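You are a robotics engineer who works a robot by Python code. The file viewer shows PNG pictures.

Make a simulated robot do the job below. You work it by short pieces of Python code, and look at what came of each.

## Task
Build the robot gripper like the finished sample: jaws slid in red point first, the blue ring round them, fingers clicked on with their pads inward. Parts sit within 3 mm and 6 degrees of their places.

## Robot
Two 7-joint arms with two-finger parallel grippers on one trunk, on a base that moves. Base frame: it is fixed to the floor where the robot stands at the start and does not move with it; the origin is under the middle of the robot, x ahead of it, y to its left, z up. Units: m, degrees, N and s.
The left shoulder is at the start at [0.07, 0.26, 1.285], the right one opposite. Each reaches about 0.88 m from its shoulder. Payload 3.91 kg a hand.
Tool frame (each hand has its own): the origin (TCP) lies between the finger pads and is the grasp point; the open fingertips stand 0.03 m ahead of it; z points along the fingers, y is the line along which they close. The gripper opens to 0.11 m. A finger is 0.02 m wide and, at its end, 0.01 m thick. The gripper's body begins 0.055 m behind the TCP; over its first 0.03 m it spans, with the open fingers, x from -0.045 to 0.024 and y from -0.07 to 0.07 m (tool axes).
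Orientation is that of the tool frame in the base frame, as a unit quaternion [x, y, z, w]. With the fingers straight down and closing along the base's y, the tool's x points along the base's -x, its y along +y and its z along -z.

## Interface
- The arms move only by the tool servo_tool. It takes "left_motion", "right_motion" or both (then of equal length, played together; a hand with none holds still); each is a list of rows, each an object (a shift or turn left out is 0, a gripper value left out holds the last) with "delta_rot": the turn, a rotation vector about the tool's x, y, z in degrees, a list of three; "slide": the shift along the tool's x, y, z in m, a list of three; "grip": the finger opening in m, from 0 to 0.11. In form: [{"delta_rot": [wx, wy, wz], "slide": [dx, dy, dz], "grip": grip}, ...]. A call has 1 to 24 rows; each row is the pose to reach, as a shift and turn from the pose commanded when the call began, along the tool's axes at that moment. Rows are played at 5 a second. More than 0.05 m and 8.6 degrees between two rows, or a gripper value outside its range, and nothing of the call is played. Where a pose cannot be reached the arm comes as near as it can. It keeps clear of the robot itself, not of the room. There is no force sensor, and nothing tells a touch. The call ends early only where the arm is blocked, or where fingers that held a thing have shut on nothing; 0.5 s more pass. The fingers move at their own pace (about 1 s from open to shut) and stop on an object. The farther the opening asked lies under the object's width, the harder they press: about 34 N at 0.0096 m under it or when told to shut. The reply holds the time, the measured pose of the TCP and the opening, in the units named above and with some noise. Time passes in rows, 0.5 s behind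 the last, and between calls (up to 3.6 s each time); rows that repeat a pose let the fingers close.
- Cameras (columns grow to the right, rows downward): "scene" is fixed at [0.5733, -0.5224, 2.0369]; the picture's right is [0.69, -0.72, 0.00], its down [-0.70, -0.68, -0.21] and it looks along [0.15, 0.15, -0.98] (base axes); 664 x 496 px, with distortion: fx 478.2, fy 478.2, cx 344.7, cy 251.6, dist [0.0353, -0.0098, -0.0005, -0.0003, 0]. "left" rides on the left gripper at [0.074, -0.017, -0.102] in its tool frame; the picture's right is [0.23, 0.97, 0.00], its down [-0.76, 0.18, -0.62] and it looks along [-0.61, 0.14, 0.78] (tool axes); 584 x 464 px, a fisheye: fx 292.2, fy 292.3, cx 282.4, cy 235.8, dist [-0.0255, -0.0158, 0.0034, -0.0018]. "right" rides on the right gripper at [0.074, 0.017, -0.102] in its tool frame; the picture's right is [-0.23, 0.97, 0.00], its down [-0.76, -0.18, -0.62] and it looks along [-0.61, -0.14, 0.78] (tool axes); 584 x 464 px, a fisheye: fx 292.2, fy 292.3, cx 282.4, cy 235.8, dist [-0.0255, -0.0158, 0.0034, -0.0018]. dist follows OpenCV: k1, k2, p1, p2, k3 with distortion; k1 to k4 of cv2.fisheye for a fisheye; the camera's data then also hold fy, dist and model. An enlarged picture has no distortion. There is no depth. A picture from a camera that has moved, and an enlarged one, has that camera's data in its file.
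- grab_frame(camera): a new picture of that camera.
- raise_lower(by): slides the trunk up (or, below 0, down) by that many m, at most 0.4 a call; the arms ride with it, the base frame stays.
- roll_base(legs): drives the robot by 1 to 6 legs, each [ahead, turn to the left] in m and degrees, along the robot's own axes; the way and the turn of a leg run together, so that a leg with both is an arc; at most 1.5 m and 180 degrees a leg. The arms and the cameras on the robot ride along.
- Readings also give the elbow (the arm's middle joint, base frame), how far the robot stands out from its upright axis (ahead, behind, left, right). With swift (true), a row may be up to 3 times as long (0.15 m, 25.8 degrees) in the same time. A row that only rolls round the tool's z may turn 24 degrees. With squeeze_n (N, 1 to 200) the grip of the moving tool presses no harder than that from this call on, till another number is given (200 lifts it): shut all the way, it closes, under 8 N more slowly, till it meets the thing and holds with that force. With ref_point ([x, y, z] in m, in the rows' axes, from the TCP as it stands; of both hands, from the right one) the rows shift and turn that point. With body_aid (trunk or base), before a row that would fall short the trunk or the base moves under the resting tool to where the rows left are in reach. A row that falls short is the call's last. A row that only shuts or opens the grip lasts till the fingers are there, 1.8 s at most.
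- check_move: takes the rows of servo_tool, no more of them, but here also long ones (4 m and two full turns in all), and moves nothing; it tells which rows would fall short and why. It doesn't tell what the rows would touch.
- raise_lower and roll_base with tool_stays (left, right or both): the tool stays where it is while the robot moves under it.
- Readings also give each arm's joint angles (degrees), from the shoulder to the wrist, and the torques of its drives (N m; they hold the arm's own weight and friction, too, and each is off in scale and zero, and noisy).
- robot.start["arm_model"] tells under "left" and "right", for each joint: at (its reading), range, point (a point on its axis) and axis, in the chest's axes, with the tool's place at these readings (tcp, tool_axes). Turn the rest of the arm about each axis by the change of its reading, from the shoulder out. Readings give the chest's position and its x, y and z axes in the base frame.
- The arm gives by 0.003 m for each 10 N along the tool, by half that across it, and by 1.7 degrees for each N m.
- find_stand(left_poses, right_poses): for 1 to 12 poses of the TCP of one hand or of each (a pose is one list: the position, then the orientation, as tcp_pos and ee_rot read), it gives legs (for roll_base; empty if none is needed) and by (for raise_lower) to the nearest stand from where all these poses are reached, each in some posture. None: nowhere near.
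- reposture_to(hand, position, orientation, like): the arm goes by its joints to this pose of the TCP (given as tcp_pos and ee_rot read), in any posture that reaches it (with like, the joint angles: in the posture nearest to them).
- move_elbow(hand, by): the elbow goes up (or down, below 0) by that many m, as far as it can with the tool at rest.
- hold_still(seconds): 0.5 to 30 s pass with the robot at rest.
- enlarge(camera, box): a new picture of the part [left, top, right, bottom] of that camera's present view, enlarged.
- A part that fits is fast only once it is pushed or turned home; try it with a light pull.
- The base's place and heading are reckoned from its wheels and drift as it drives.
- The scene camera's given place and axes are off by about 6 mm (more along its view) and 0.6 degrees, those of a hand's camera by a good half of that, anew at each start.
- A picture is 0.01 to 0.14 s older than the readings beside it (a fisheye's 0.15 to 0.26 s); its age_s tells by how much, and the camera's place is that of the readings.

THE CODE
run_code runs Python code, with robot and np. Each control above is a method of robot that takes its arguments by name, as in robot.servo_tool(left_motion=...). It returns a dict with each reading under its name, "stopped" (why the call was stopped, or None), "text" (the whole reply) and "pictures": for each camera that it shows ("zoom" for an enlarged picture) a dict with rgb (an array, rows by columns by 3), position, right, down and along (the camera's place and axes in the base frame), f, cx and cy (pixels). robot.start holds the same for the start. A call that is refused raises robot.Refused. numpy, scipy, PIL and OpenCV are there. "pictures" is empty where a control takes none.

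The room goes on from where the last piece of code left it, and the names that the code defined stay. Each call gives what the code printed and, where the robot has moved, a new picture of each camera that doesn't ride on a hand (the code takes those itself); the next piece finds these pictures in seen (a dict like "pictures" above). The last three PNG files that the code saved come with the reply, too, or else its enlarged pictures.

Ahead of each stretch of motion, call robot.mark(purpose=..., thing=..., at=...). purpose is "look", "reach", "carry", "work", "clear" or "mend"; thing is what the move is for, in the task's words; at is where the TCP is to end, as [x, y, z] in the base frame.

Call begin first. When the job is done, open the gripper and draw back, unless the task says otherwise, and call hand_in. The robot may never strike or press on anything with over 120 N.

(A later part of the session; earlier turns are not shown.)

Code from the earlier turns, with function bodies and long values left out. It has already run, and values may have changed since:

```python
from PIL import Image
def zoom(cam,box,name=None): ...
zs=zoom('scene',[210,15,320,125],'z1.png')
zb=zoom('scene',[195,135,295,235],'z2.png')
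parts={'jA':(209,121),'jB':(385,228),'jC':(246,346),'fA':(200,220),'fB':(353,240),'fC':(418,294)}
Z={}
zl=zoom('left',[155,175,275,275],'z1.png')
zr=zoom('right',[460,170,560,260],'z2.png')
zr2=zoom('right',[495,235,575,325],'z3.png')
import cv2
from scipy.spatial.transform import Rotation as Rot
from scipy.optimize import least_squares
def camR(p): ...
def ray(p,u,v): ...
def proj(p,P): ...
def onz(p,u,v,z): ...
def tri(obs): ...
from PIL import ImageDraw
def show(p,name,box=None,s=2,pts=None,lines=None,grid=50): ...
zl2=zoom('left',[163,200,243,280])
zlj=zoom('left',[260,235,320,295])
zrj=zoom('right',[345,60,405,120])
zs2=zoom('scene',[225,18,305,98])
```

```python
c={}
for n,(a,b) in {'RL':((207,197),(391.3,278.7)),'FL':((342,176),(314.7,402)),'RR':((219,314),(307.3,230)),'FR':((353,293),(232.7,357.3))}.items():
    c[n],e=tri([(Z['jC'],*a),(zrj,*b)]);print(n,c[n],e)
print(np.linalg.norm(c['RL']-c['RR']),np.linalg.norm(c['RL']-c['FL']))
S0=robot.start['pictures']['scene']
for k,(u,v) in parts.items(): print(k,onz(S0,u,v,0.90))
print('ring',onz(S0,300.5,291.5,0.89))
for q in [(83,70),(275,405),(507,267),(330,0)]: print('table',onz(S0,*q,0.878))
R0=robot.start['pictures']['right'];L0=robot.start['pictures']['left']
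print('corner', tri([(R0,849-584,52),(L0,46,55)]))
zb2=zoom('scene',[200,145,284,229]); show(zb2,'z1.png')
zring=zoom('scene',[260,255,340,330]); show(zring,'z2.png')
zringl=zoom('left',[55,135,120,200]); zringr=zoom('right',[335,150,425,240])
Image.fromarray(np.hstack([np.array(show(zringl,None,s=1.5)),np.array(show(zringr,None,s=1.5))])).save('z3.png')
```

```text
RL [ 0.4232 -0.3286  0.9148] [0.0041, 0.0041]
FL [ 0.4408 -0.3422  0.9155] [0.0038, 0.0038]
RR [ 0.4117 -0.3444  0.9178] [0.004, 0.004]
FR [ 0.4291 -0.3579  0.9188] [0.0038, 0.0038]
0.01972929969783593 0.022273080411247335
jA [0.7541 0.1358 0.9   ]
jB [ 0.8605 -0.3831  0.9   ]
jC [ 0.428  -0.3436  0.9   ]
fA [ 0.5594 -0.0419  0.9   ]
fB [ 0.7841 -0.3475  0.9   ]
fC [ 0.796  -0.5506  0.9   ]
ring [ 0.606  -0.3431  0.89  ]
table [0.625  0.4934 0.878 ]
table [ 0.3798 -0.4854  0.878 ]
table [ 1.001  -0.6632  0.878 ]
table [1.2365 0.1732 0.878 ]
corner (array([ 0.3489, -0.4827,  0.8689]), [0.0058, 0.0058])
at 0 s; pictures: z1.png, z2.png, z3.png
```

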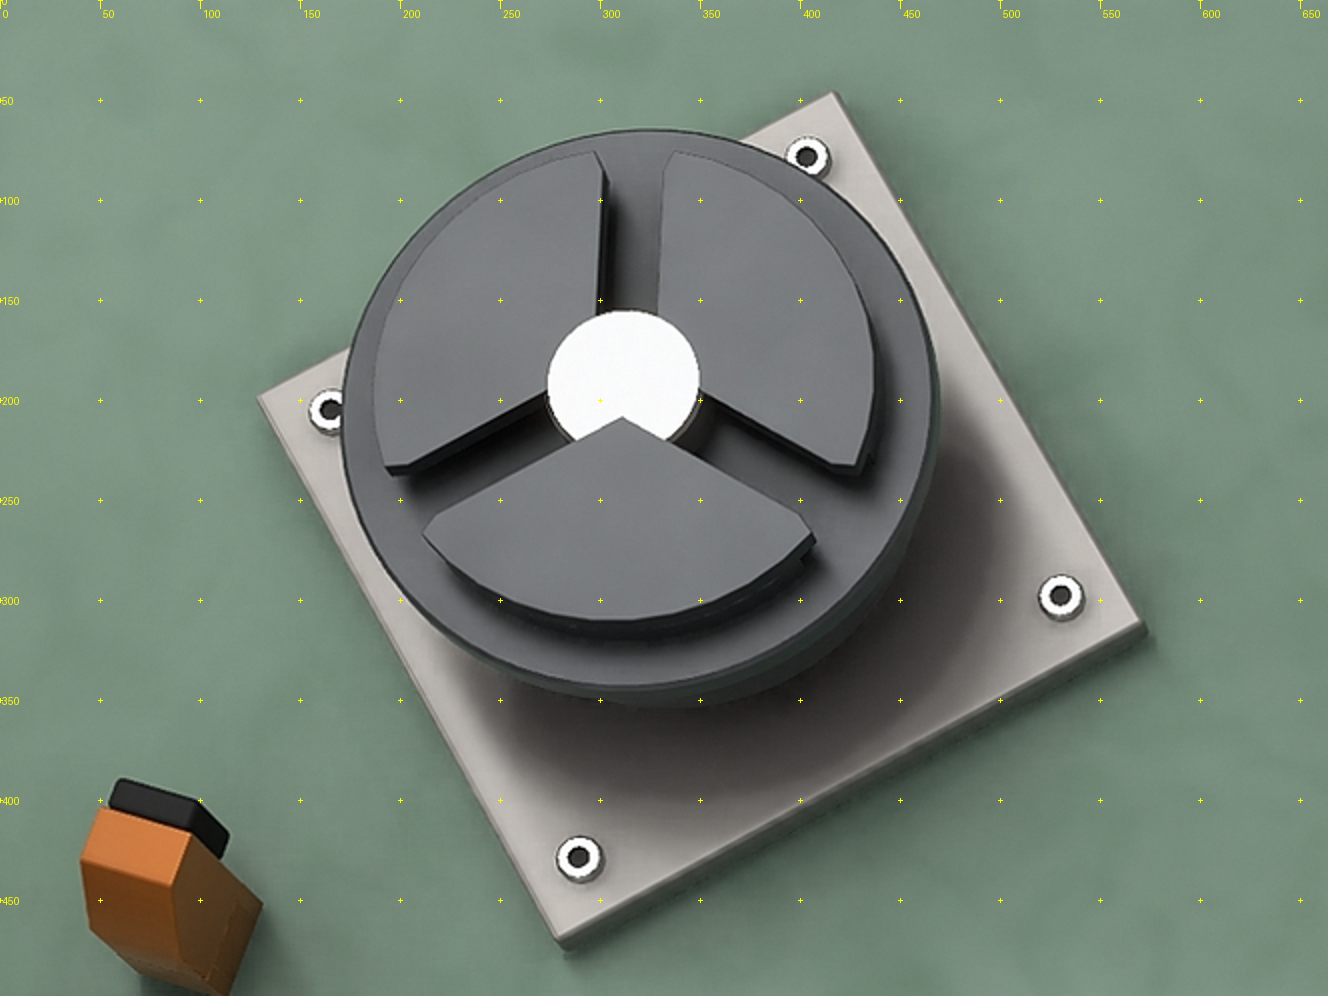

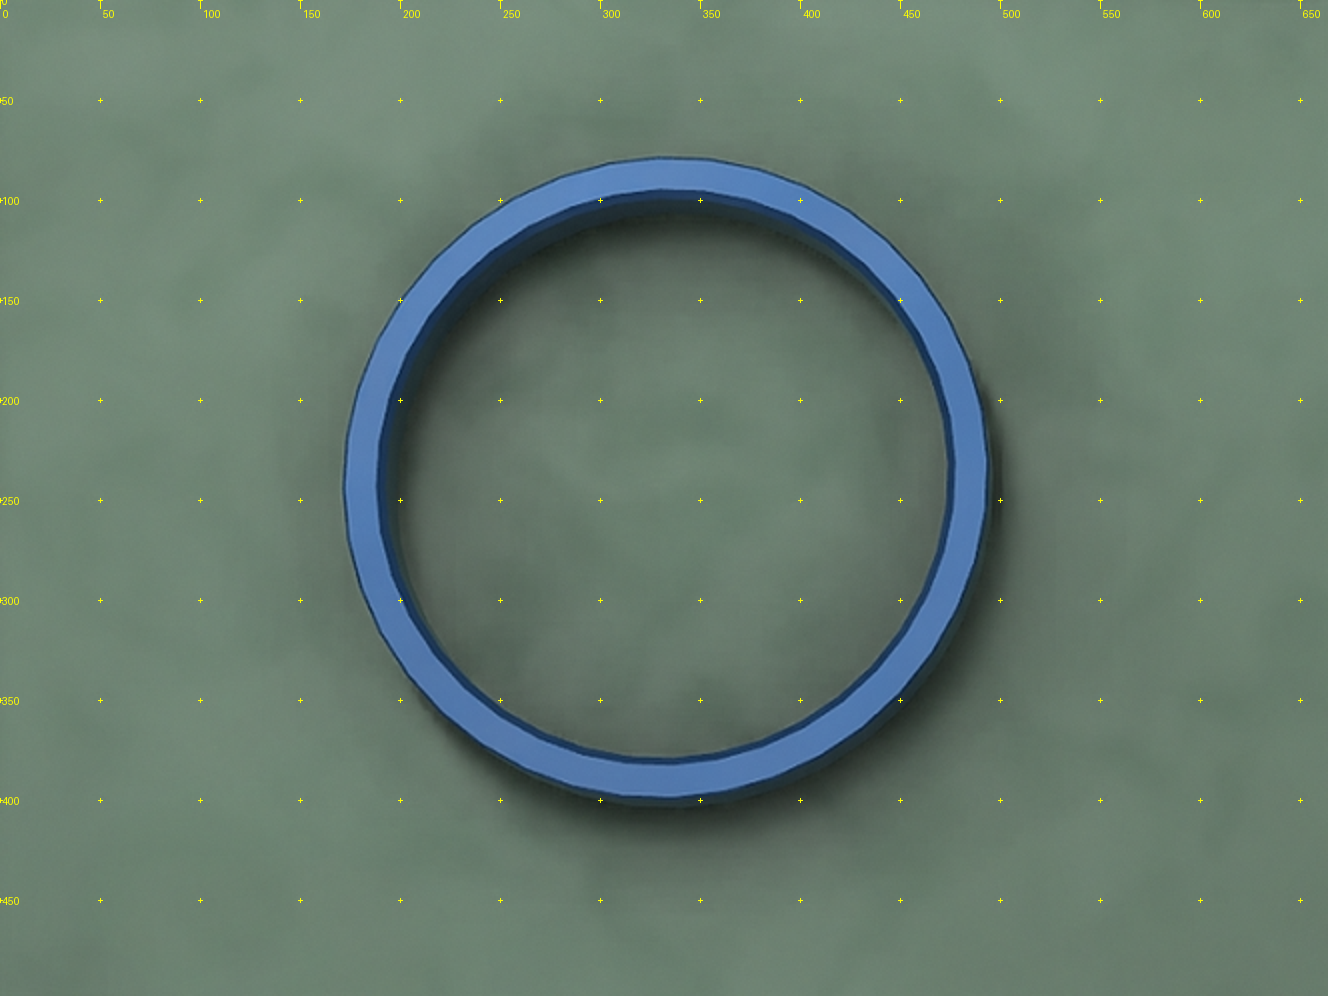

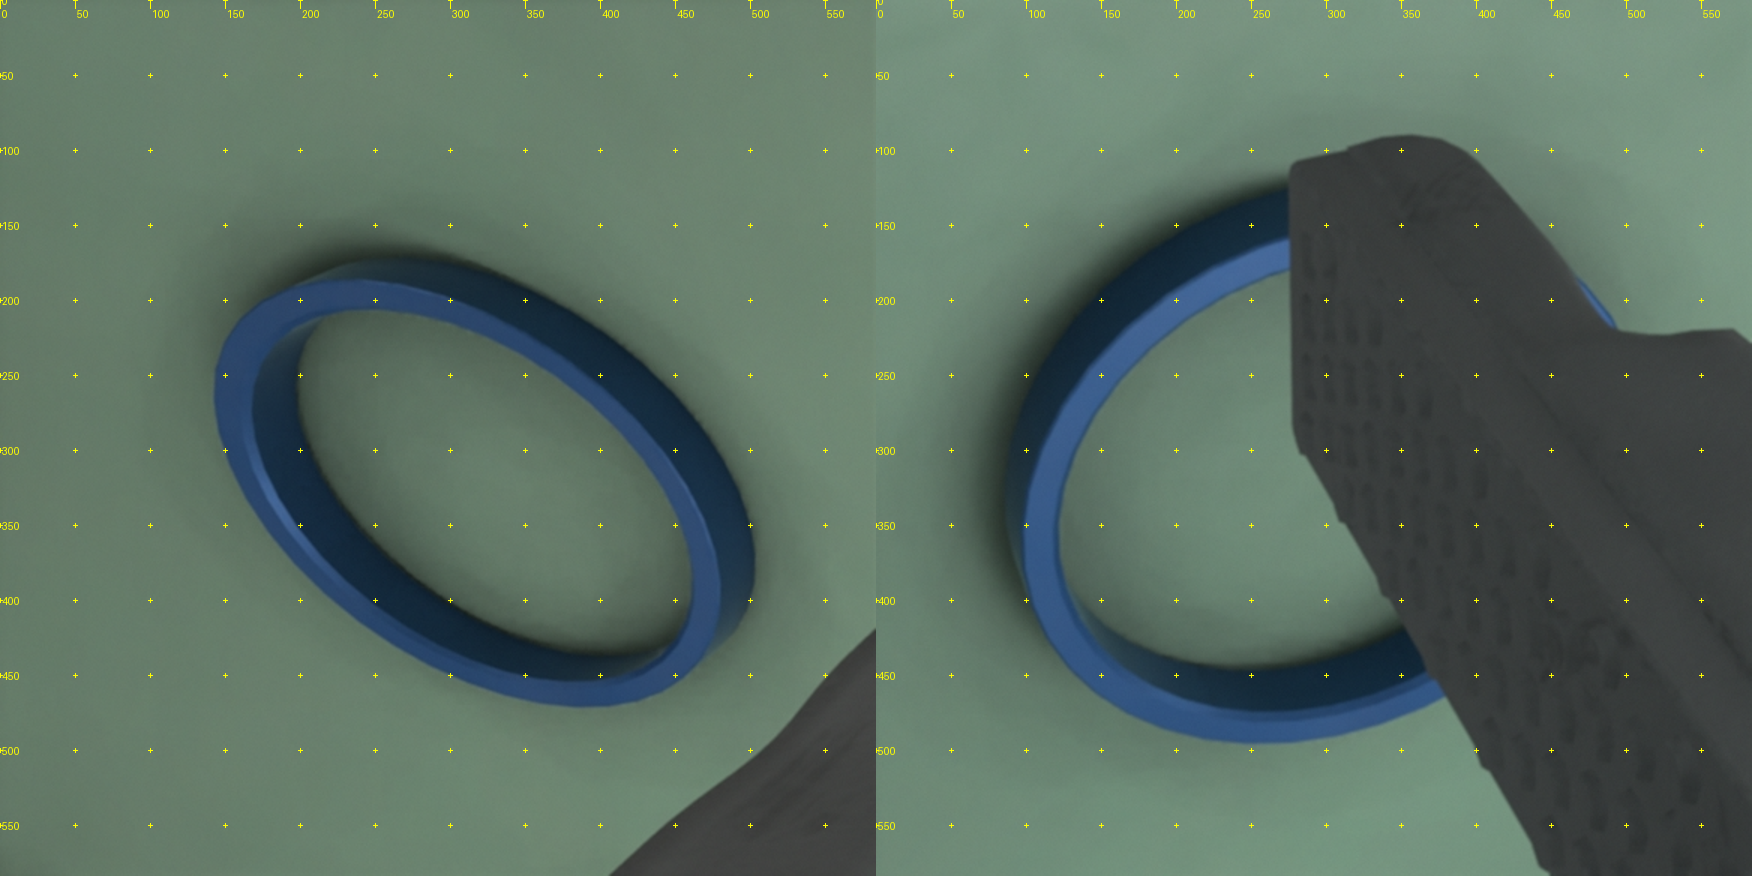

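```python
from scipy.spatial import ConvexHull
from scipy.ndimage import map_coordinates, gaussian_filter
def prism(poly,z0,z1,vert=True,top=True,bot=True,skip=()):
    poly=np.array(poly,float);n=len(poly)
    V=np.vstack([np.c_[poly,np.full(n,z0)],np.c_[poly,np.full(n,z1)]]);E=[]
    for i in range(n):
        j=(i+1)%n
        if i not in skip:
            if bot:E.append((i,j))
            if top:E.append((n+i,n+j))
        if vert:E.append((i,n+i))
    return V,E
def circ(r,n=72,c=(0,0)): a=np.arange(n)*2*np.pi/n; return np.c_[c[0]+r*np.cos(a),c[1]+r*np.sin(a)]
def rect(x0,x1,w): return [(x0,-w),(x1,-w),(x1,w),(x0,w)]
def Rz(d): return Rot.from_euler('z',d,degrees=True).as_matrix()
# all model dims in mm ; piece=(V,E,solid)
def m_body(D):
    P=[]
    P.append((*prism(circ(D['Rf']),-D['tf'],0,vert=False,bot=False),True))
    P.append((*prism(circ(50),-D['hp'],-D['tf'],vert=False,bot=False,top=False),True))
    w=D['w'];Rs=D['Rs'];w2=D['w2'];xc=D['xc']
    a0=np.arcsin(w2/Rs);a=np.linspace(a0,2*np.pi/3-a0,15)
    R2=Rz(120)[:2,:2]
    poly=np.vstack([[15.5,w],[xc,w],np.c_[Rs*np.cos(a),Rs*np.sin(a)],R2@[xc,-w],R2@[15.5,-w]])
    for k in range(3):
        P.append((*prism(poly@Rz(120*k)[:2,:2].T,D['hl'],D['hs'],vert=False,bot=False,skip=(len(poly)-1,)),True))
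    P.append((*prism(circ(D['rd'],36),0,D['hs'],vert=False,bot=False,skip=tuple(range(1,11))),True))
    P.append((*prism(np.array(rect(-D['pl'],D['pl'],D['pl']))@Rz(D['pa'])[:2,:2].T,-D['hp']-8,-D['hp'],vert=False,bot=False),True))
    return P
def m_jaw(D):
    P=[];b=D['jw'];xr=D['jxr'];xf=D['jxf']
    P.append((*prism(rect(xr,xf,b),D['jz0'],D['jz1']),True))
    P.append((*prism([(xf,-b),(D['jxt'],-D['jtw']),(D['jxt'],D['jtw']),(xf,b)],D['jz0'],D['jz1'],skip=(3,)),True))
    P.append((*prism(rect(-D['px'],D['px'],D['py']),D['jz1'],D['jz2'],bot=False),True))
    f=D['fw'];x1=D['fx1'];c=D['fc']
    P.append((*prism([(D['fx0'],-f),(x1-D['fcx'],-f),(x1,-f+c),(x1,f-c),(x1-D['fcx'],f),(D['fx0'],f)],0,D['fh']),True))
    f=D['nw']
    P.append((*prism([(D['fx0'],-f),(x1-D['fcx'],-f),(x1,-f+1.5),(x1,f-1.5),(x1-D['fcx'],f),(D['fx0'],f)],D['fh'],D['jz0'],top=False,bot=False,vert=False),True))
    return P
def m_fing(D):
    V,E=prism([(D['gx0'],0),(D['gx1'],0),(D['gx1'],D['gh']),(D['gxt'],D['gh']),(D['gx0'],D['gk'])],-D['gw'],D['gw'])
    P=[(V[:,[0,2,1]],E,True)]
    P.append((*prism(rect(D['gx1'],D['gpx'],D['gpw']),D['gp0'],D['gp1'],top=False,bot=False,vert=False),True))
    return P
def m_ring(D):
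    P=[(*prism(circ(D['Ro'],40),0,D['rh'],vert=False),False),(*prism(circ(D['Rit'],40),0,D['rh'],vert=False,bot=False),False)]
    o=circ(D['Ro'],40);i=circ(D['Ri'],40)
    for k in range(40):
        j=(k+1)%40;P.append((*prism([o[k],o[j],i[j],i[k]],0,D['rh'],vert=False,top=False,bot=False),True))
    return P
MOD={'body':m_body,'jaw':m_jaw,'fing':m_fing,'ring':m_ring}
D=dict(Rf=60,tf=8,hp=60,w=6.3,w2=8,xc=45,Rs=50,hl=6.5,hs=12,rd=15,pl=70,pa=0,
 jw=10,jxr=-11.5,jxf=11.5,jz0=13,jz1=29,jxt=20.5,jtw=2,px=6.5,py=4,jz2=41,fw=10.5,fx0=-11.5,fx1=20.5,fc=2,fcx=3,fh=5.5,nw=5.5,
 gx0=-11.5,gx1=11.5,gh=70,gxt=0,gk=40,gw=10,gpx=17,gpw=8.5,gp0=40,gp1=68,Ro=58.5,Ri=51.5,Rit=53,rh=20)
for cn in ('scene','left','right'):
    for a in ('tx','ty','tz','rx','ry','rz'): D[cn+'.'+a]=0.
KIND={}
def setobj(n,kind,x,y,z,yaw):
    KIND[n]=kind;D.update({n+'.x':x,n+'.y':y,n+'.z':z,n+'.a':yaw,n+'.rx':0.,n+'.ry':0.})
def corr(p,D_=None):
    D_=D_ or D;cn=p['cam'];R=camR(p);U,_,Vt=np.linalg.svd(R);R=U@Vt;q=dict(p)
    pos=np.array(p['position'])+R@np.array([D_[cn+'.t'+a] for a in 'xyz'])/1000
    R=R@Rot.from_rotvec([D_[cn+'.r'+a] for a in 'xyz'],degrees=True).as_matrix()
    g=p.get('grp')
    if g and g+'.tx' in D_:
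        pos=pos+np.array([D_[g+'.t'+a] for a in 'xyz'])/1000
        R=Rot.from_rotvec([D_[g+'.r'+a] for a in 'xyz'],degrees=True).as_matrix()@R
    q['position']=pos;q['right'],q['down'],q['along']=R.T;return q
ONTABLE=set()
def opose(n,D_):
    R=Rz(D_[n+'.a'])@Rot.from_rotvec([D_[n+'.rx'],D_[n+'.ry'],0],degrees=True).as_matrix()
    return R,np.array([D_[n+'.x'],D_[n+'.y'],D_['zt'] if n in ONTABLE else D_[n+'.z']])
def world(n,D_):
    R,t=opose(n,D_);return [((V@R.T+t)/1000,E,s) for V,E,s in MOD[KIND[n]](D_)]
def samples(n,p,step=6):
    q=corr(p);W=world(n,D);o=q['position'];H,Wd=p['rgb'].shape[:2]
    allV=np.vstack([w[0] for w in W]);uv=proj(q,allV);off=0;I=[];J=[];T=[]
    for V,E,s in W:
        for i,j in E:
            L=np.linalg.norm(uv[off+i]-uv[off+j])
            if L<3 or L>1e4: continue
            m=max(1,int(L/step))
            for t in (np.arange(m)+.5)/m: I.append(off+i);J.append(off+j);T.append(t)
        off+=len(V)
    I=np.array(I);J=np.array(J);T=np.array(T)[:,None]
    X=allV[I]*(1-T)+allV[J]*T;u=proj(q,X)
    ok=(u[:,0]>3)&(u[:,0]<Wd-4)&(u[:,1]>3)&(u[:,1]<H-4)
    for V,E,s in W:
        if not s: continue
        eq=ConvexHull(V).equations;a=X@eq[:,:3].T+eq[:,3]+2e-5;b=(o-X)@eq[:,:3].T
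        with np.errstate(all='ignore'): t=-a/b
        lo=np.where(b<0,t,0).max(1).clip(0);hi=np.where(b>0,t,1).min(1)
        ok&=~(hi>lo)
    if p.get('mask') is not None:
        ok&=p['mask'][u[:,1].clip(0,H-1).astype(int),u[:,0].clip(0,Wd-1).astype(int)]
    d=proj(q,X+(allV[J]-allV[I])*1e-3)-u;d/=np.linalg.norm(d,axis=1)[:,None]
    return I[ok],J[ok],T[ok],u[ok],np.c_[-d[:,1],d[:,0]][ok]
def edges(p,u,nn,w,thr=2.0):
    if '_g' not in p: p['_g']=gaussian_filter(np.sqrt(p['rgb'].astype(float)+4)*16,(0.8,0.8,0))
    g=p['_g'];s=np.arange(-w-1,w+1.01,.5);tt=np.c_[nn[:,1],-nn[:,0]];pr=0
    for k in (-2,-1,0,1,2):
        c=u[:,None]+s[None,:,None]*nn[:,None]+k*tt[:,None]
        pr=pr+np.stack([map_coordinates(g[...,ch],[c[...,1],c[...,0]],order=1,mode='nearest') for ch in range(3)],-1)/5
    G=np.linalg.norm(pr[:,4:]-pr[:,:-4],axis=2)/2;s=s[2:-2]
    pk=np.zeros_like(G,bool);pk[:,1:-1]=(G[:,1:-1]>=G[:,:-2])&(G[:,1:-1]>G[:,2:])
    sc=np.sqrt(G)*pk*(G>thr)*np.exp(-(s/w)**2);k=sc.argmax(1).clip(1,len(s)-2);r=np.arange(len(u))
    a,b,c=G[r,k-1],G[r,k],G[r,k+1];ds=(0.25*(a-c)/np.minimum(a-2*b+c,-1e-6)).clip(-.5,.5)
    return u+(s[k]+ds)[:,None]*nn,sc.max(1)>0
def fit(obs,free,prior={},ws=(12,8,5,3,3),pts=[],extra=None,verbose=True,sig=1.0):
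    for w in ws:
        M=[]
        for n,p in obs:
            I,J,T,u,nn=samples(n,p)
            if len(I)==0: continue
            e,ok=edges(p,u,nn,w);M.append((n,p,I[ok],J[ok],T[ok],e[ok],nn[ok]))
        def res(x,split=False):
            D_=dict(D);D_.update(zip(free,x));r=[];C={}
            for n,p,I,J,T,e,nn in M:
                if n not in C: C[n]=np.vstack([w_[0] for w_ in world(n,D_)])
                V=C[n]
                if len(I)==0: r.append(np.zeros(0));continue
                d=((proj(corr(p,D_),V[I]*(1-T)+V[J]*T)-e)*nn).sum(1)
                c=max(0.7,w/4)
                r.append(d if split else np.sign(d)*c*np.sqrt(np.log1p((d/c)**2))/sig)
            if split: return r
            for n,p,f,uv in pts:
                R,t=opose(n,D_);r.append((proj(corr(p,D_),(R@np.array(f(D_))+t)/1000)[0]-uv))
            r.append(np.array([(D_[k]-m)/s for k,(m,s) in prior.items()]))
            if extra: r.append(np.array(extra(D_)))
            return np.concatenate(r)
        x0=np.array([D[k] for k in free],float)
        so=least_squares(lambda dx:np.r_[res(x0+dx-1),(dx-1)*0.01],np.ones(len(x0)),diff_step=1e-4,max_nfev=15,x_scale='jac')
        D.update(zip(free,map(float,x0+so.x-1)))
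    sd=np.sqrt(np.diag(np.linalg.pinv(so.jac.T@so.jac)))
    if verbose:
        print(', '.join(f'{k}={D[k]:.2f}({s:.2f})' for k,s in zip(free,sd)))
        print([(m[0],m[1]['cam'],len(r),round(float(np.median(abs(r))),2)) for m,r in zip(M,res([D[k] for k in free],True)) if len(r)])
def overlay(p,names,name=None,s=1.5,box=None,grid=0):
    im=show(p,None,s=s,box=box,grid=grid);d=ImageDraw.Draw(im);b=box or [0,0]
    for n in names:
        for u,v in samples(n,p,step=5)[3]:
            x,y=(u+.5-b[0])*s-.5,(v+.5-b[1])*s-.5;d.rectangle([x-.5,y-.5,x+.5,y+.5],fill=(0,255,255))
    if name: im.save(name)
    return im
def sheet(ims,name,cols=3):
    w=max(i.size[0] for i in ims);h=max(i.size[1] for i in ims);cols=min(cols,len(ims));rows=-(-len(ims)//cols)
    o=Image.new('RGB',(w*cols,h*rows))
    for k,i in enumerate(ims): o.paste(i,(k%cols*w,k//cols*h))
    o.save(name)
for p in [zb,zb2,zs,zs2,zring,S0]+list(Z.values()): p['cam']='scene'
for p in (zl,zl2,zlj,zringl,L0): p['cam']='left'
for p in (zr,zr2,zrj,zringr,R0): p['cam']='right'
setobj('B','body',695,-60,947,164.5);D['zt']=880.
CAMP=lambda cn:[cn+'.'+a for a in ('tx','ty','tz','rx','ry','rz')]
PR={}
for cn,(st,sr) in {'scene':(5,.45),'left':(2.2,.25),'right':(2.2,.25)}.items():
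    for k in CAMP(cn): PR[k]=(0,st if '.t' in k else sr)
PR['scene.tz']=(0,9)
P4=lambda n:[n+'.x',n+'.y',n+'.z',n+'.a']
cor=lambda sx,sy:(lambda D_:[sx*D_['pl'],sy*D_['pl'],-D_['hp']])
pts=[('B',zb,cor(1,1),(272,445)),('B',zl,cor(1,1),(171,112)),('B',zr,cor(1,1),(156,204)),('B',zb,cor(1,-1),(146,216)),('B',zl,cor(1,-1),(477,247)),('B',zr,cor(1,-1),(365,211)),('B',zb,cor(-1,1),(519,312)),('B',zl,cor(-1,1),(85,343)),('B',zr,cor(-1,1),(43,375))]
pts+=[('B',p,lambda D_:[0,0,D_['hs']],uv) for p,uv in ((zb,(300,209)),(zl,(236,402)),(zr,(284,363)))]
setobj('jC','jaw',426,-343,887,-37)
jc=lambda kx,sy:(lambda D_:[D_[kx],sy*D_['jw'],D_['jz1']])
for f,(a,b) in [(jc('jxr',1),((207,197),(391.3,278.7))),(jc('jxf',1),((342,176),(314.7,402))),(jc('jxr',-1),((219,314),(307.3,230))),(jc('jxf',-1),((353,293),(232.7,357.3)))]:
    pts+=[('jC',Z['jC'],f,a),('jC',zrj,f,b)]
setobj('jA','jaw',754,136,880,-163)
pts+=[('jA',Z['jA'],jc('jxf',1),(347,260)),('jA',Z['jA'],jc('jxf',-1),(252,222)),('jA',Z['jA'],jc('jxr',1),(401,157)),('jA',zlj,jc('jxf',1),(260,301)),('jA',zlj,jc('jxf',-1),(327,295)),('jA',zlj,jc('jxr',1),(268,355))]
fit([],P4('B')+P4('jC')+P4('jA')+['pl','hp']+CAMP('scene')+CAMP('left')+CAMP('right'),PR,ws=(5,5),pts=pts)
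sheet([overlay(p,['B'],s=1) for p in (zb2,zl2,zr)]+[overlay(zrj,['jC'],s=1),overlay(Z['jA'],['jA'],s=1),overlay(zlj,['jA'],s=1)],'z1.png')
```

```text
B.x=701.19(2.29), B.y=-54.79(2.11), B.z=940.29(2.53), B.a=164.53(0.20), jC.x=428.24(1.91), jC.y=-342.19(2.00), jC.z=865.91(2.52), jC.a=-37.12(0.29), jA.x=766.23(2.76), jA.y=144.44(2.55), jA.z=869.78(2.99), jA.a=-158.82(0.43), pl=70.64(0.29), hp=63.29(0.59), scene.tx=4.49(3.78), scene.ty=2.47(3.70), scene.tz=-4.16(3.94), scene.rx=0.26(0.18), scene.ry=0.17(0.19), scene.rz=-0.42(0.18), left.tx=3.91(1.90), left.ty=2.17(1.90), left.tz=4.31(1.76), left.rx=-0.06(0.18), left.ry=0.28(0.17), left.rz=-0.25(0.17), right.tx=-4.54(1.81), right.ty=-0.90(1.90), right.tz=-3.12(1.80), right.rx=0.20(0.18), right.ry=0.13(0.17), right.rz=0.16(0.18)
[]
at 0 s; pictures: z1.png
```

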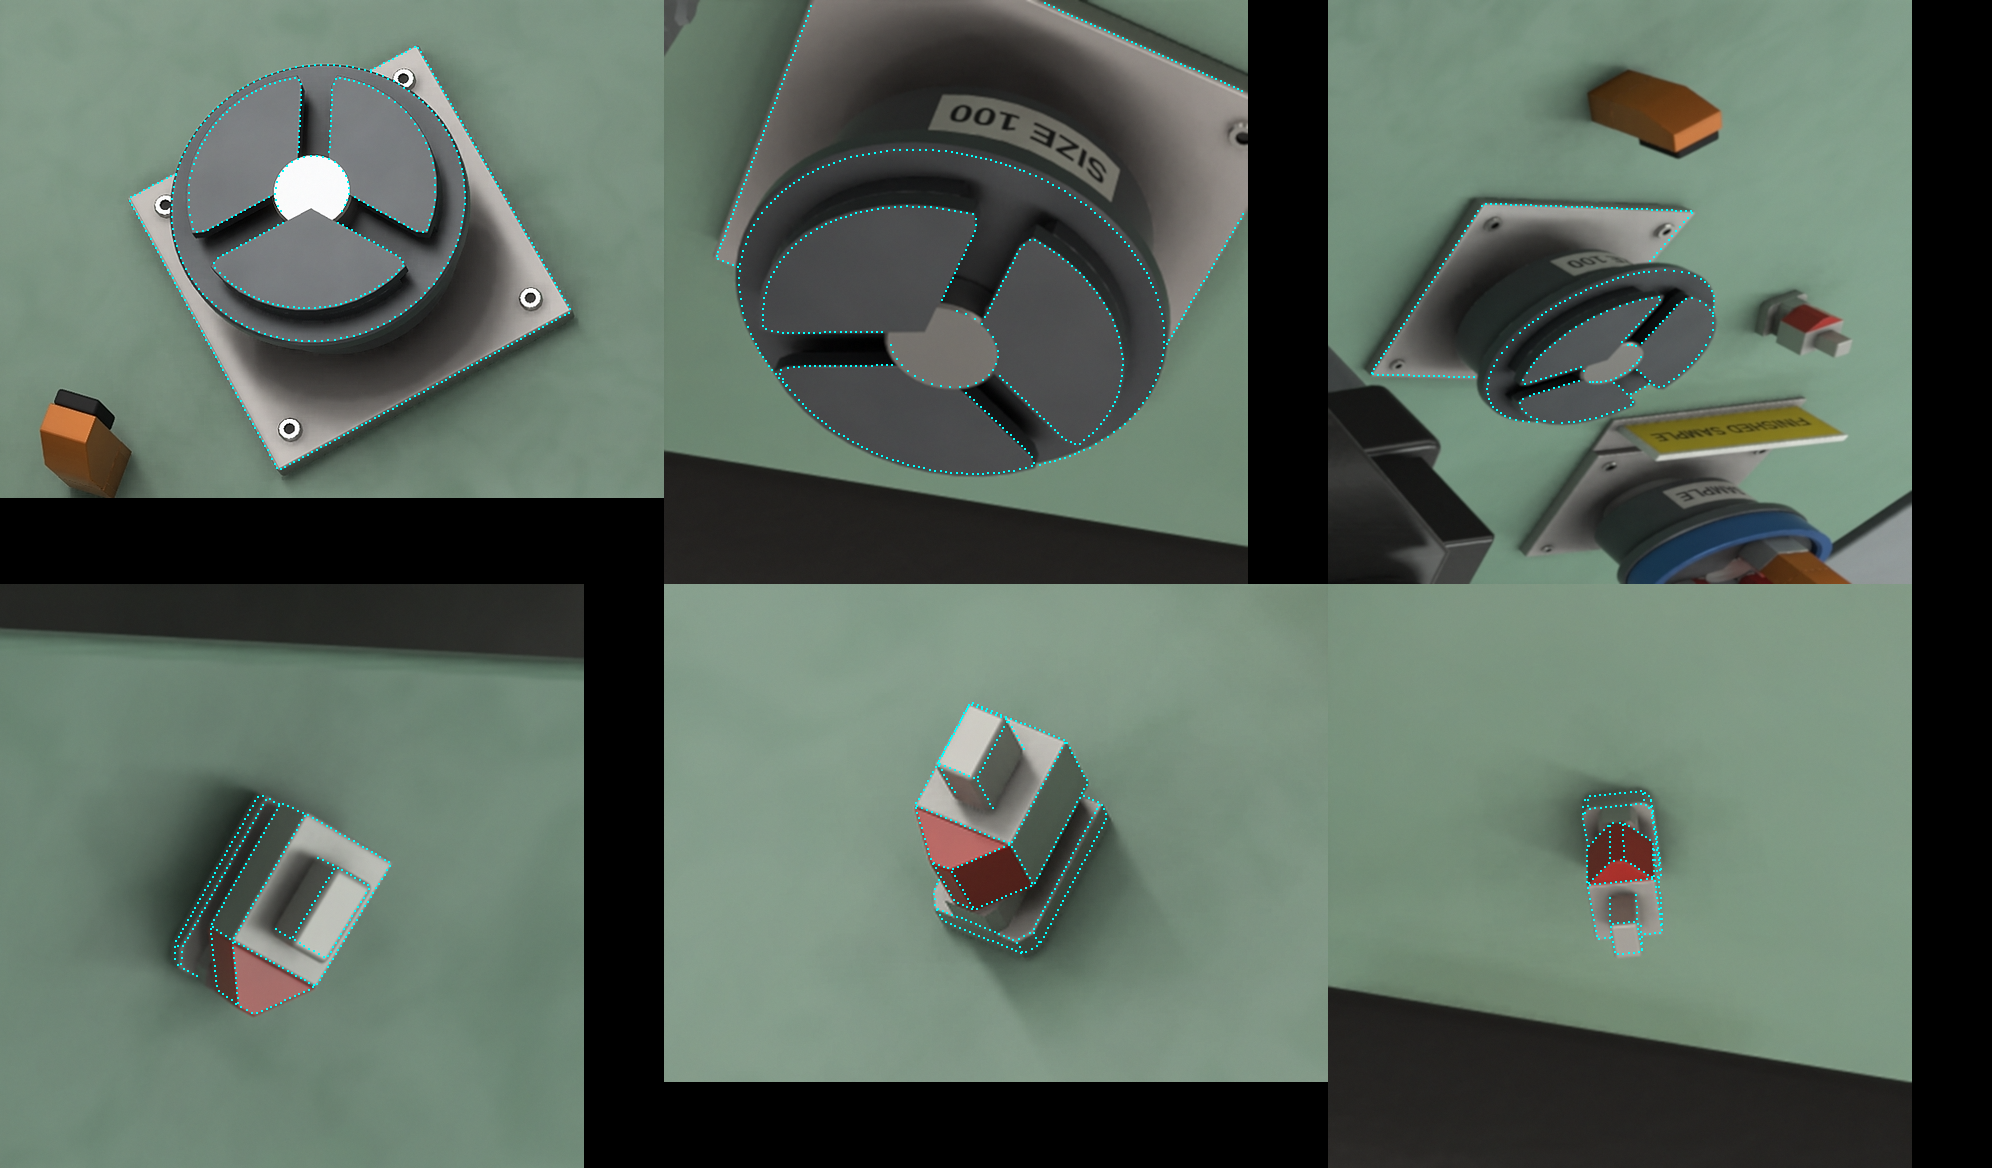

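```python
def zat(cam,P,half,ref=None,grp=None):
    if ref is None:
        ref=robot.grab_frame(camera=cam)['pictures'][cam];ref['cam']=cam
    u,v=proj(corr(ref),np.array(P)/1000)[0];H,W=ref['rgb'].shape[:2]
    b=[max(0,u-half),max(0,v-half),min(W,u+half),min(H,v+half)]
    z=zoom(cam,[int(round(x)) for x in b]);z['cam']=cam;z['grp']=grp;return z
ONTABLE|={'jA','jB','jC','fA','fB','fC','ring'};D['zt']=868.
def init(n,kind,p,uv,h,yaw,off=(0,0)):
    X=onz(corr(p),*uv,(D['zt']+h)/1000)*1000-Rz(yaw)@[off[0],off[1],0];setobj(n,kind,X[0],X[1],D['zt'],yaw)
init('jB','jaw',Z['jB'],(337,207),29,-137)
X,e=tri([(corr(Z['fA']),360,184),(corr(zl),291,110),(corr(zr),346,150)]);print(X,e)
D['gh']=X[2]*1000-D['zt'];D['gp1']=D['gh']-2
init('fA','fing',Z['fA'],(296,199),D['gh'],27,(5.7,0))
init('fB','fing',Z['fB'],(342,225),D['gh'],-90,(5.7,0))
init('fC','fing',Z['fC'],(353,237),D['gh'],-139,(5.7,0))
init('ring','ring',zring,(333,239),20,0)
pos=lambda n,h=0:opose(n,D)[1]+[0,0,h]
zfAl=zat('left',pos('fA',35),32,L0);zfAr=zat('right',pos('fA',35),25,R0);zjCl=zat('left',pos('jC',20),18,L0);zfCl=zat('left',pos('fC',35),18,L0);zjAr=zat('right',pos('jA',20),15,R0)
obs0=[('B',zb2),('B',zl2),('B',zl),('B',zr),('jC',zrj),('jC',zjCl),('jA',zlj),('jA',zjAr),('fA',zfAl),('fA',zfAr),('fC',zfCl),('ring',zring),('ring',zringl),('ring',zringr)]+[(k,Z[k]) for k in Z]
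sheet([overlay(p,[n],s=.8) for n,p in obs0[4:]],'z1.png',4)
```

```text
[ 0.5759 -0.049   0.9194] [0.0001, 0.0005, 0.0004]
at 0 s; pictures: none, as the robot has not moved
```

View /workdir/runs/start0/z1.png

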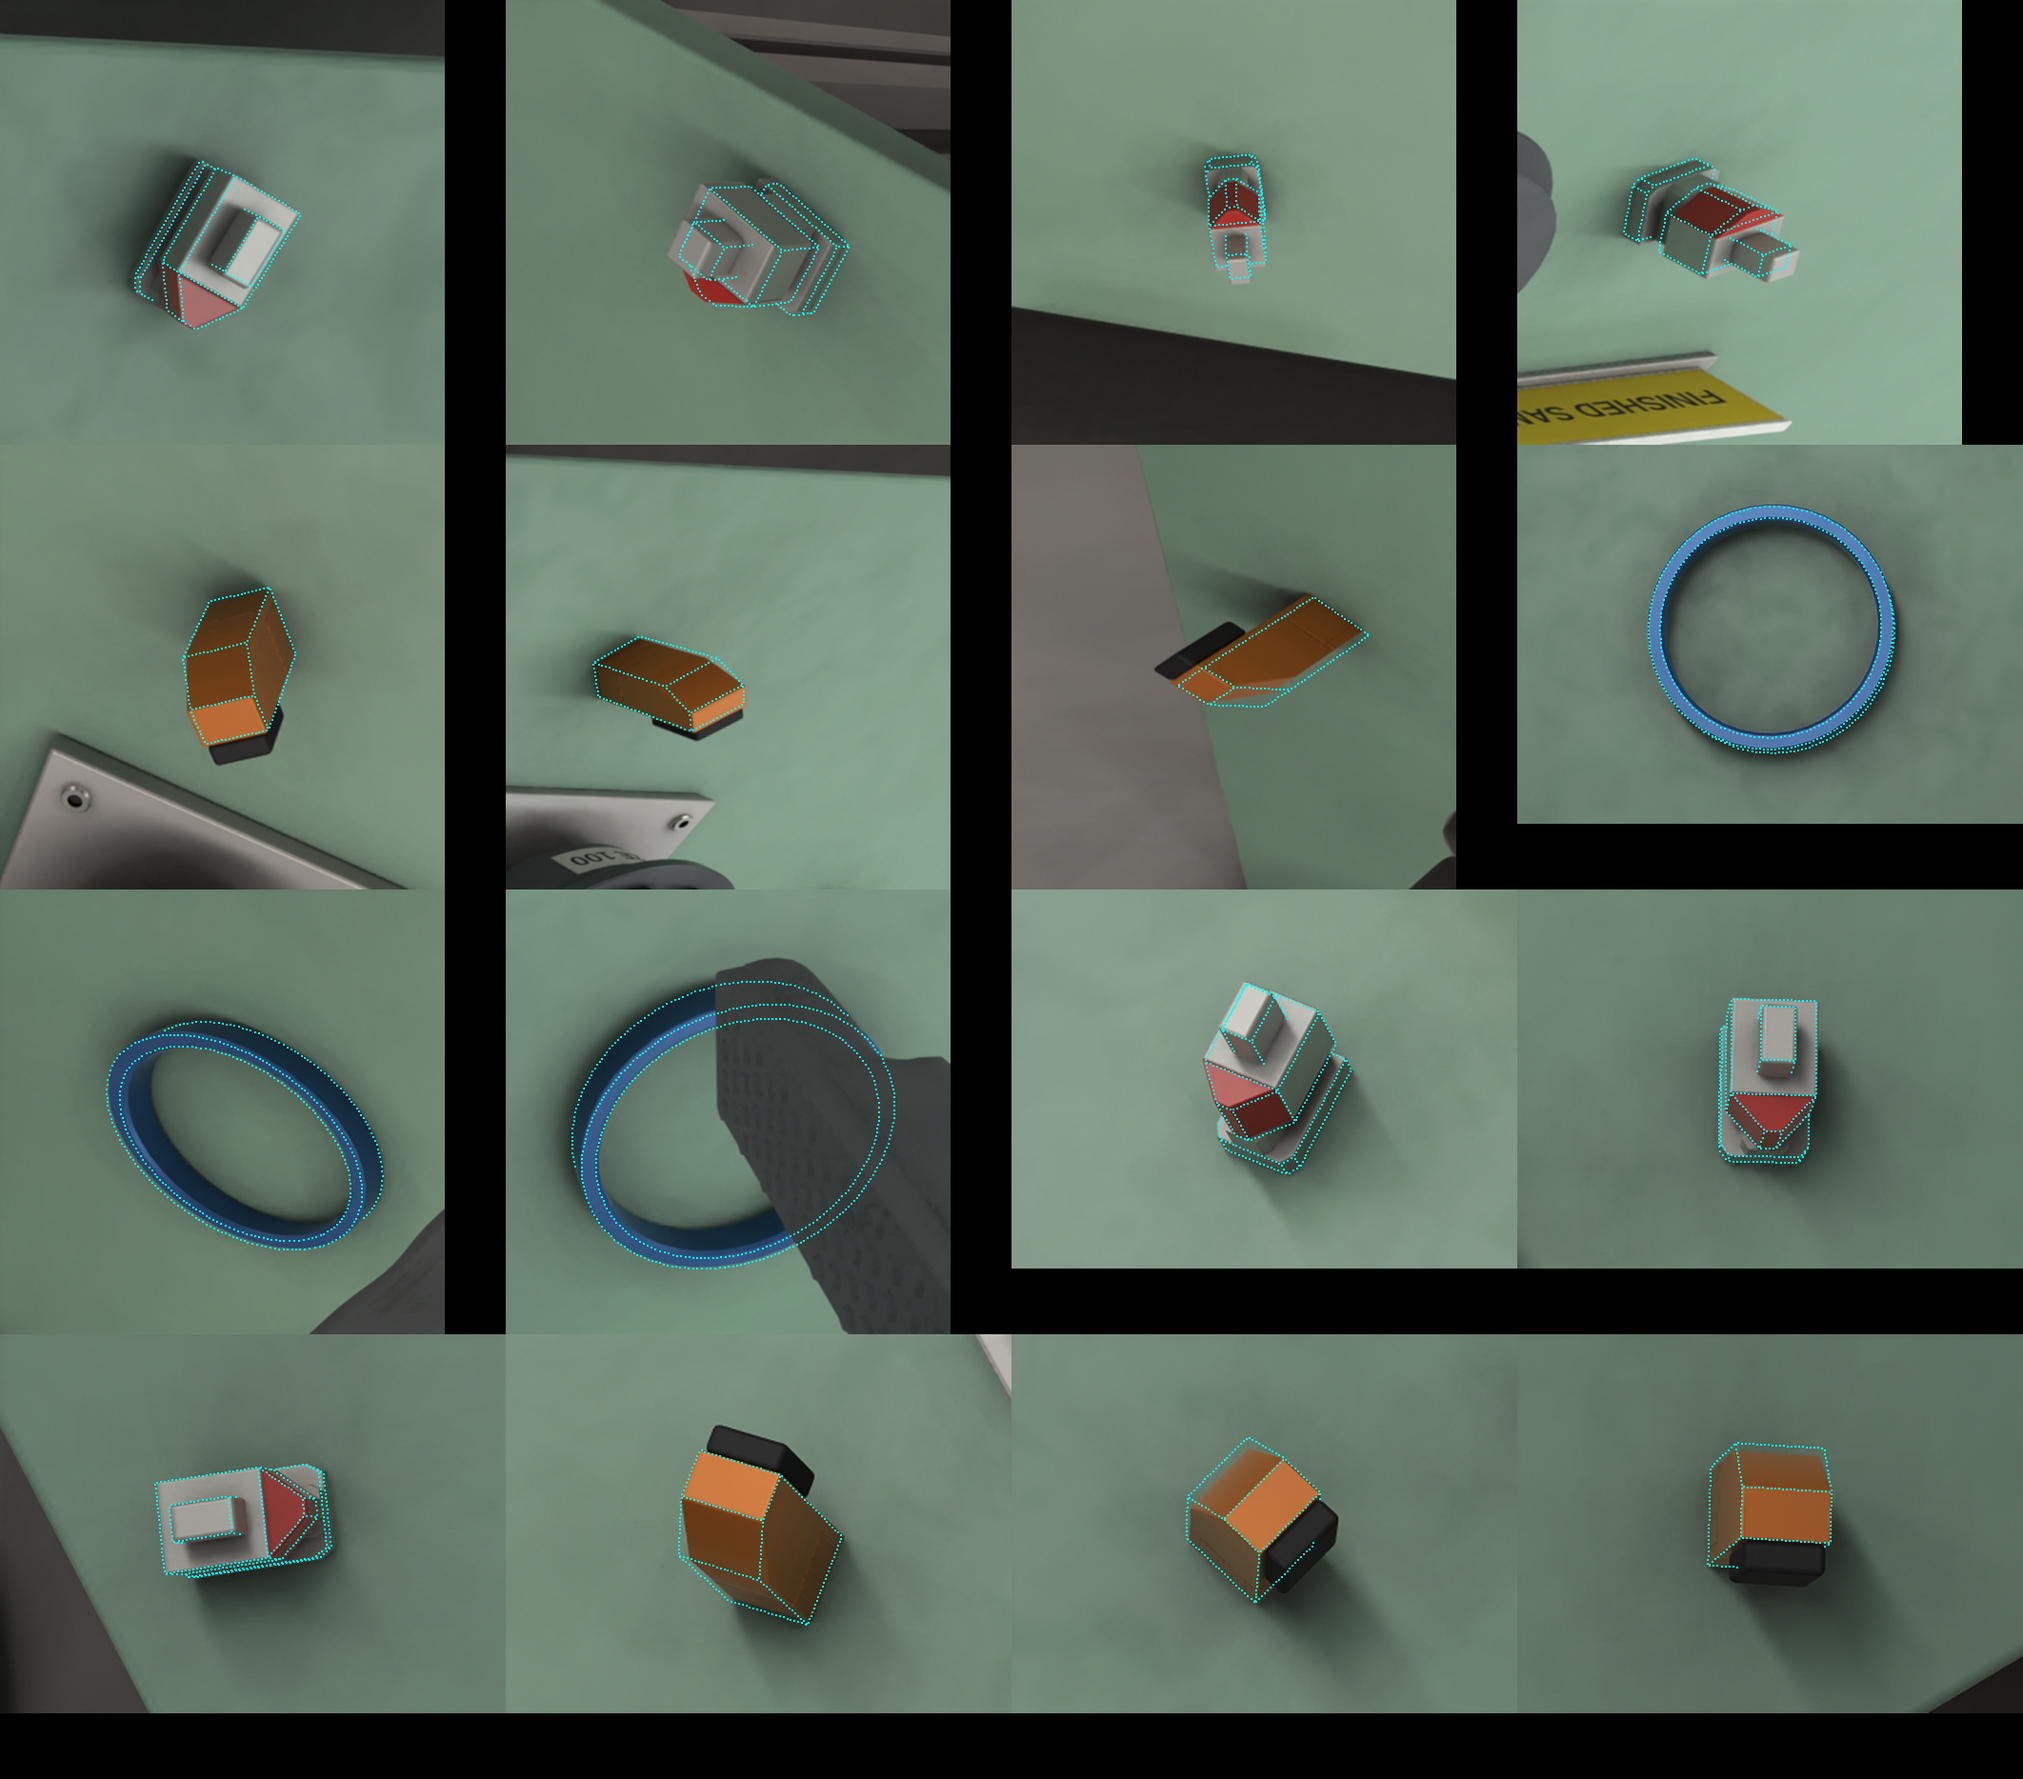

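```python
import time;t0=time.time()
D['gk']=30.
g=zringr['rgb'].astype(int);zringr['mask']=cv2.erode(((g.max(2)-g.min(2))>9).astype(np.uint8),np.ones((5,5)))>0
P3=lambda n:[n+'.x',n+'.y',n+'.a']
POSES=P4('B')+sum([P3(n) for n in ('jA','jB','jC','fA','fB','fC')],[])+['ring.x','ring.y','zt']
CAMS=CAMP('scene')+CAMP('left')+CAMP('right')
fit(obs0,POSES+CAMS+['hs','Rf','rh','gk','gh'],PR,ws=(16,10,7),sig=2)
DIMS='Rf hp w w2 Rs hs rd pl jw jxr jxf jz0 jz1 jxt jtw px py jz2 fw fx0 fx1 fh gx0 gh gxt gk gw Ro Rit rh'.split()
PRD=dict(PR);PRD.update({k:(D[k],2) for k in DIMS})
fit(obs0,POSES+CAMS+DIMS,PRD,ws=(6,4,3),sig=2)
print(time.time()-t0)
sheet([overlay(p,[n],s=.75) for n,p in obs0[:12]],'a1.png',4)
fl=[zoom('left',[70,130,200,260]),zoom('left',[345,185,475,315]),zoom('right',[90,185,220,315]),zoom('right',[360,140,490,270])]
sheet([show(p,None,s=1.4) for p in fl],'a2.png',2)
```

```text
B.x=699.61(1.58), B.y=-57.09(1.73), B.z=941.62(1.55), B.a=164.20(0.16), jA.x=765.47(1.80), jA.y=141.25(1.83), jA.a=-159.55(0.23), jB.x=872.12(1.56), jB.y=-383.55(1.99), jB.a=-138.40(0.24), jC.x=427.00(1.52), jC.y=-343.00(1.50), jC.a=-37.06(0.20), fA.x=560.51(1.59), fA.y=-47.88(1.58), fA.a=27.31(0.30), fB.x=788.87(1.54), fB.y=-348.86(1.85), fB.a=-89.70(0.34), fC.x=804.90(1.70), fC.y=-552.97(1.88), fC.a=-139.58(0.31), ring.x=611.23(1.53), ring.y=-346.24(1.63), zt=871.41(1.55), scene.tx=3.68(1.72), scene.ty=6.95(1.83), scene.tz=-2.38(1.59), scene.rx=0.33(0.04), scene.ry=0.17(0.06), scene.rz=-0.14(0.14), left.tx=3.10(1.50), left.ty=1.98(1.60), left.tz=5.30(1.58), left.rx=-0.10(0.03), left.ry=0.12(0.09), left.rz=-0.21(0.11), right.tx=-3.09(1.50), right.ty=0.36(1.57), right.tz=-3.68(1.56), right.rx=0.37(0.05), right.ry=-0.01(0.09), right.rz=0.21(0.11), hs=13.10(0.12), Rf=60.75(0.06), rh=17.38(0.11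), gk=30.43(0.29), gh=51.63(0.12)
[('B', 'scene', 502, 0.8), ('B', 'left', 476, 1.37), ('B', 'left', 361, 1.09), ('B', 'right', 274, 1.23), ('jC', 'right', 269, 1.24), ('jC', 'left', 270, 1.27), ('jA', 'left', 200, 0.81), ('jA', 'right', 254, 0.5), ('fA', 'left', 138, 1.0), ('fA', 'right', 123, 0.58), ('fC', 'left', 126, 2.03), ('ring', 'scene', 344, 0.78), ('ring', 'left', 324, 0.99), ('ring', 'right', 235, 0.92), ('jA', 'scene', 287, 0.96), ('jB', 'scene', 315, 0.73), ('jC', 'scene', 331, 1.15), ('fA', 'scene', 175, 1.57), ('fB', 'scene', 143, 0.91), ('fC', 'scene', 137, 0.79)]
B.x=697.70(2.25), B.y=-58.48(1.92), B.z=943.92(2.42), B.a=164.25(0.16), jA.x=762.93(2.64), jA.y=138.46(2.53), jA.a=-159.63(0.23), jB.x=868.77(2.86), jB.y=-382.67(2.09), jB.a=-138.24(0.26), jC.x=427.19(1.56), jC.y=-342.30(1.58), jC.a=-37.17(0.20), fA.x=559.57(1.88), fA.y=-49.19(1.83), fA.a=27.07(0.29), fB.x=786.39(2.53), fB.y=-347.87(1.93), fB.a=-89.61(0.34), fC.x=802.38(2.65), fC.y=-550.73(2.40), fC.a=-139.45(0.32), ring.x=610.01(1.93), ring.y=-345.52(1.70), zt=874.04(2.69), scene.tx=0.56(2.34), scene.ty=6.29(1.87), scene.tz=1.79(3.58), scene.rx=0.29(0.04), scene.ry=0.22(0.06), scene.rz=-0.13(0.14), left.tx=0.97(1.92), left.ty=1.49(1.61), left.tz=5.14(1.58), left.rx=-0.20(0.03), left.ry=0.14(0.09), left.rz=-0.19(0.11), right.tx=-1.31(1.79), right.ty=0.28(1.57), right.tz=-4.33(1.59), right.rx=0.31(0.05), right.ry=-0.02(0.09), right.rz=0.25(0.11), Rf=60.41(0.29), hp=60.38(0.32), w=6.00(0.06), w2=8.07(0.30), Rs=50.20(0.24), hs=13.89(0.13), rd=15.27(0.14), pl=70.07(0.33), jw=9.88(0.05), jxr=-11.74(0.09), jxf=10.97(0.09), jz0=13.92(0.15), jz1=30.14(0.18), jxt=20.10(0.13), jtw=2.02(0.07), px=6.93(0.06), py=3.59(0.05), jz2=43.09(0.24), fw=10.59(0.06), fx0=-11.95(0.13), fx1=19.98(0.12), fh=6.11(0.13), gx0=-10.50(0.12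), gh=52.16(0.28), gxt=-0.19(0.08), gk=33.94(0.36), gw=9.92(0.05), Ro=58.04(0.28), Rit=52.33(0.25), rh=18.23(0.16)
[('B', 'scene', 505, 0.58), ('B', 'left', 468, 0.22), ('B', 'left', 358, 0.17), ('B', 'right', 270, 0.37), ('jC', 'right', 272, 0.56), ('jC', 'left', 263, 0.66), ('jA', 'left', 194, 0.44), ('jA', 'right', 258, 0.43), ('fA', 'left', 139, 0.34), ('fA', 'right', 123, 0.52), ('fC', 'left', 123, 0.24), ('ring', 'scene', 341, 0.35), ('ring', 'left', 297, 0.39), ('ring', 'right', 228, 0.32), ('jA', 'scene', 275, 0.45), ('jB', 'scene', 312, 0.56), ('jC', 'scene', 318, 0.65), ('fA', 'scene', 167, 0.48), ('fB', 'scene', 144, 0.23), ('fC', 'scene', 136, 0.34)]
31.04648494720459
at 0 s; pictures: a1.png, a2.png
```

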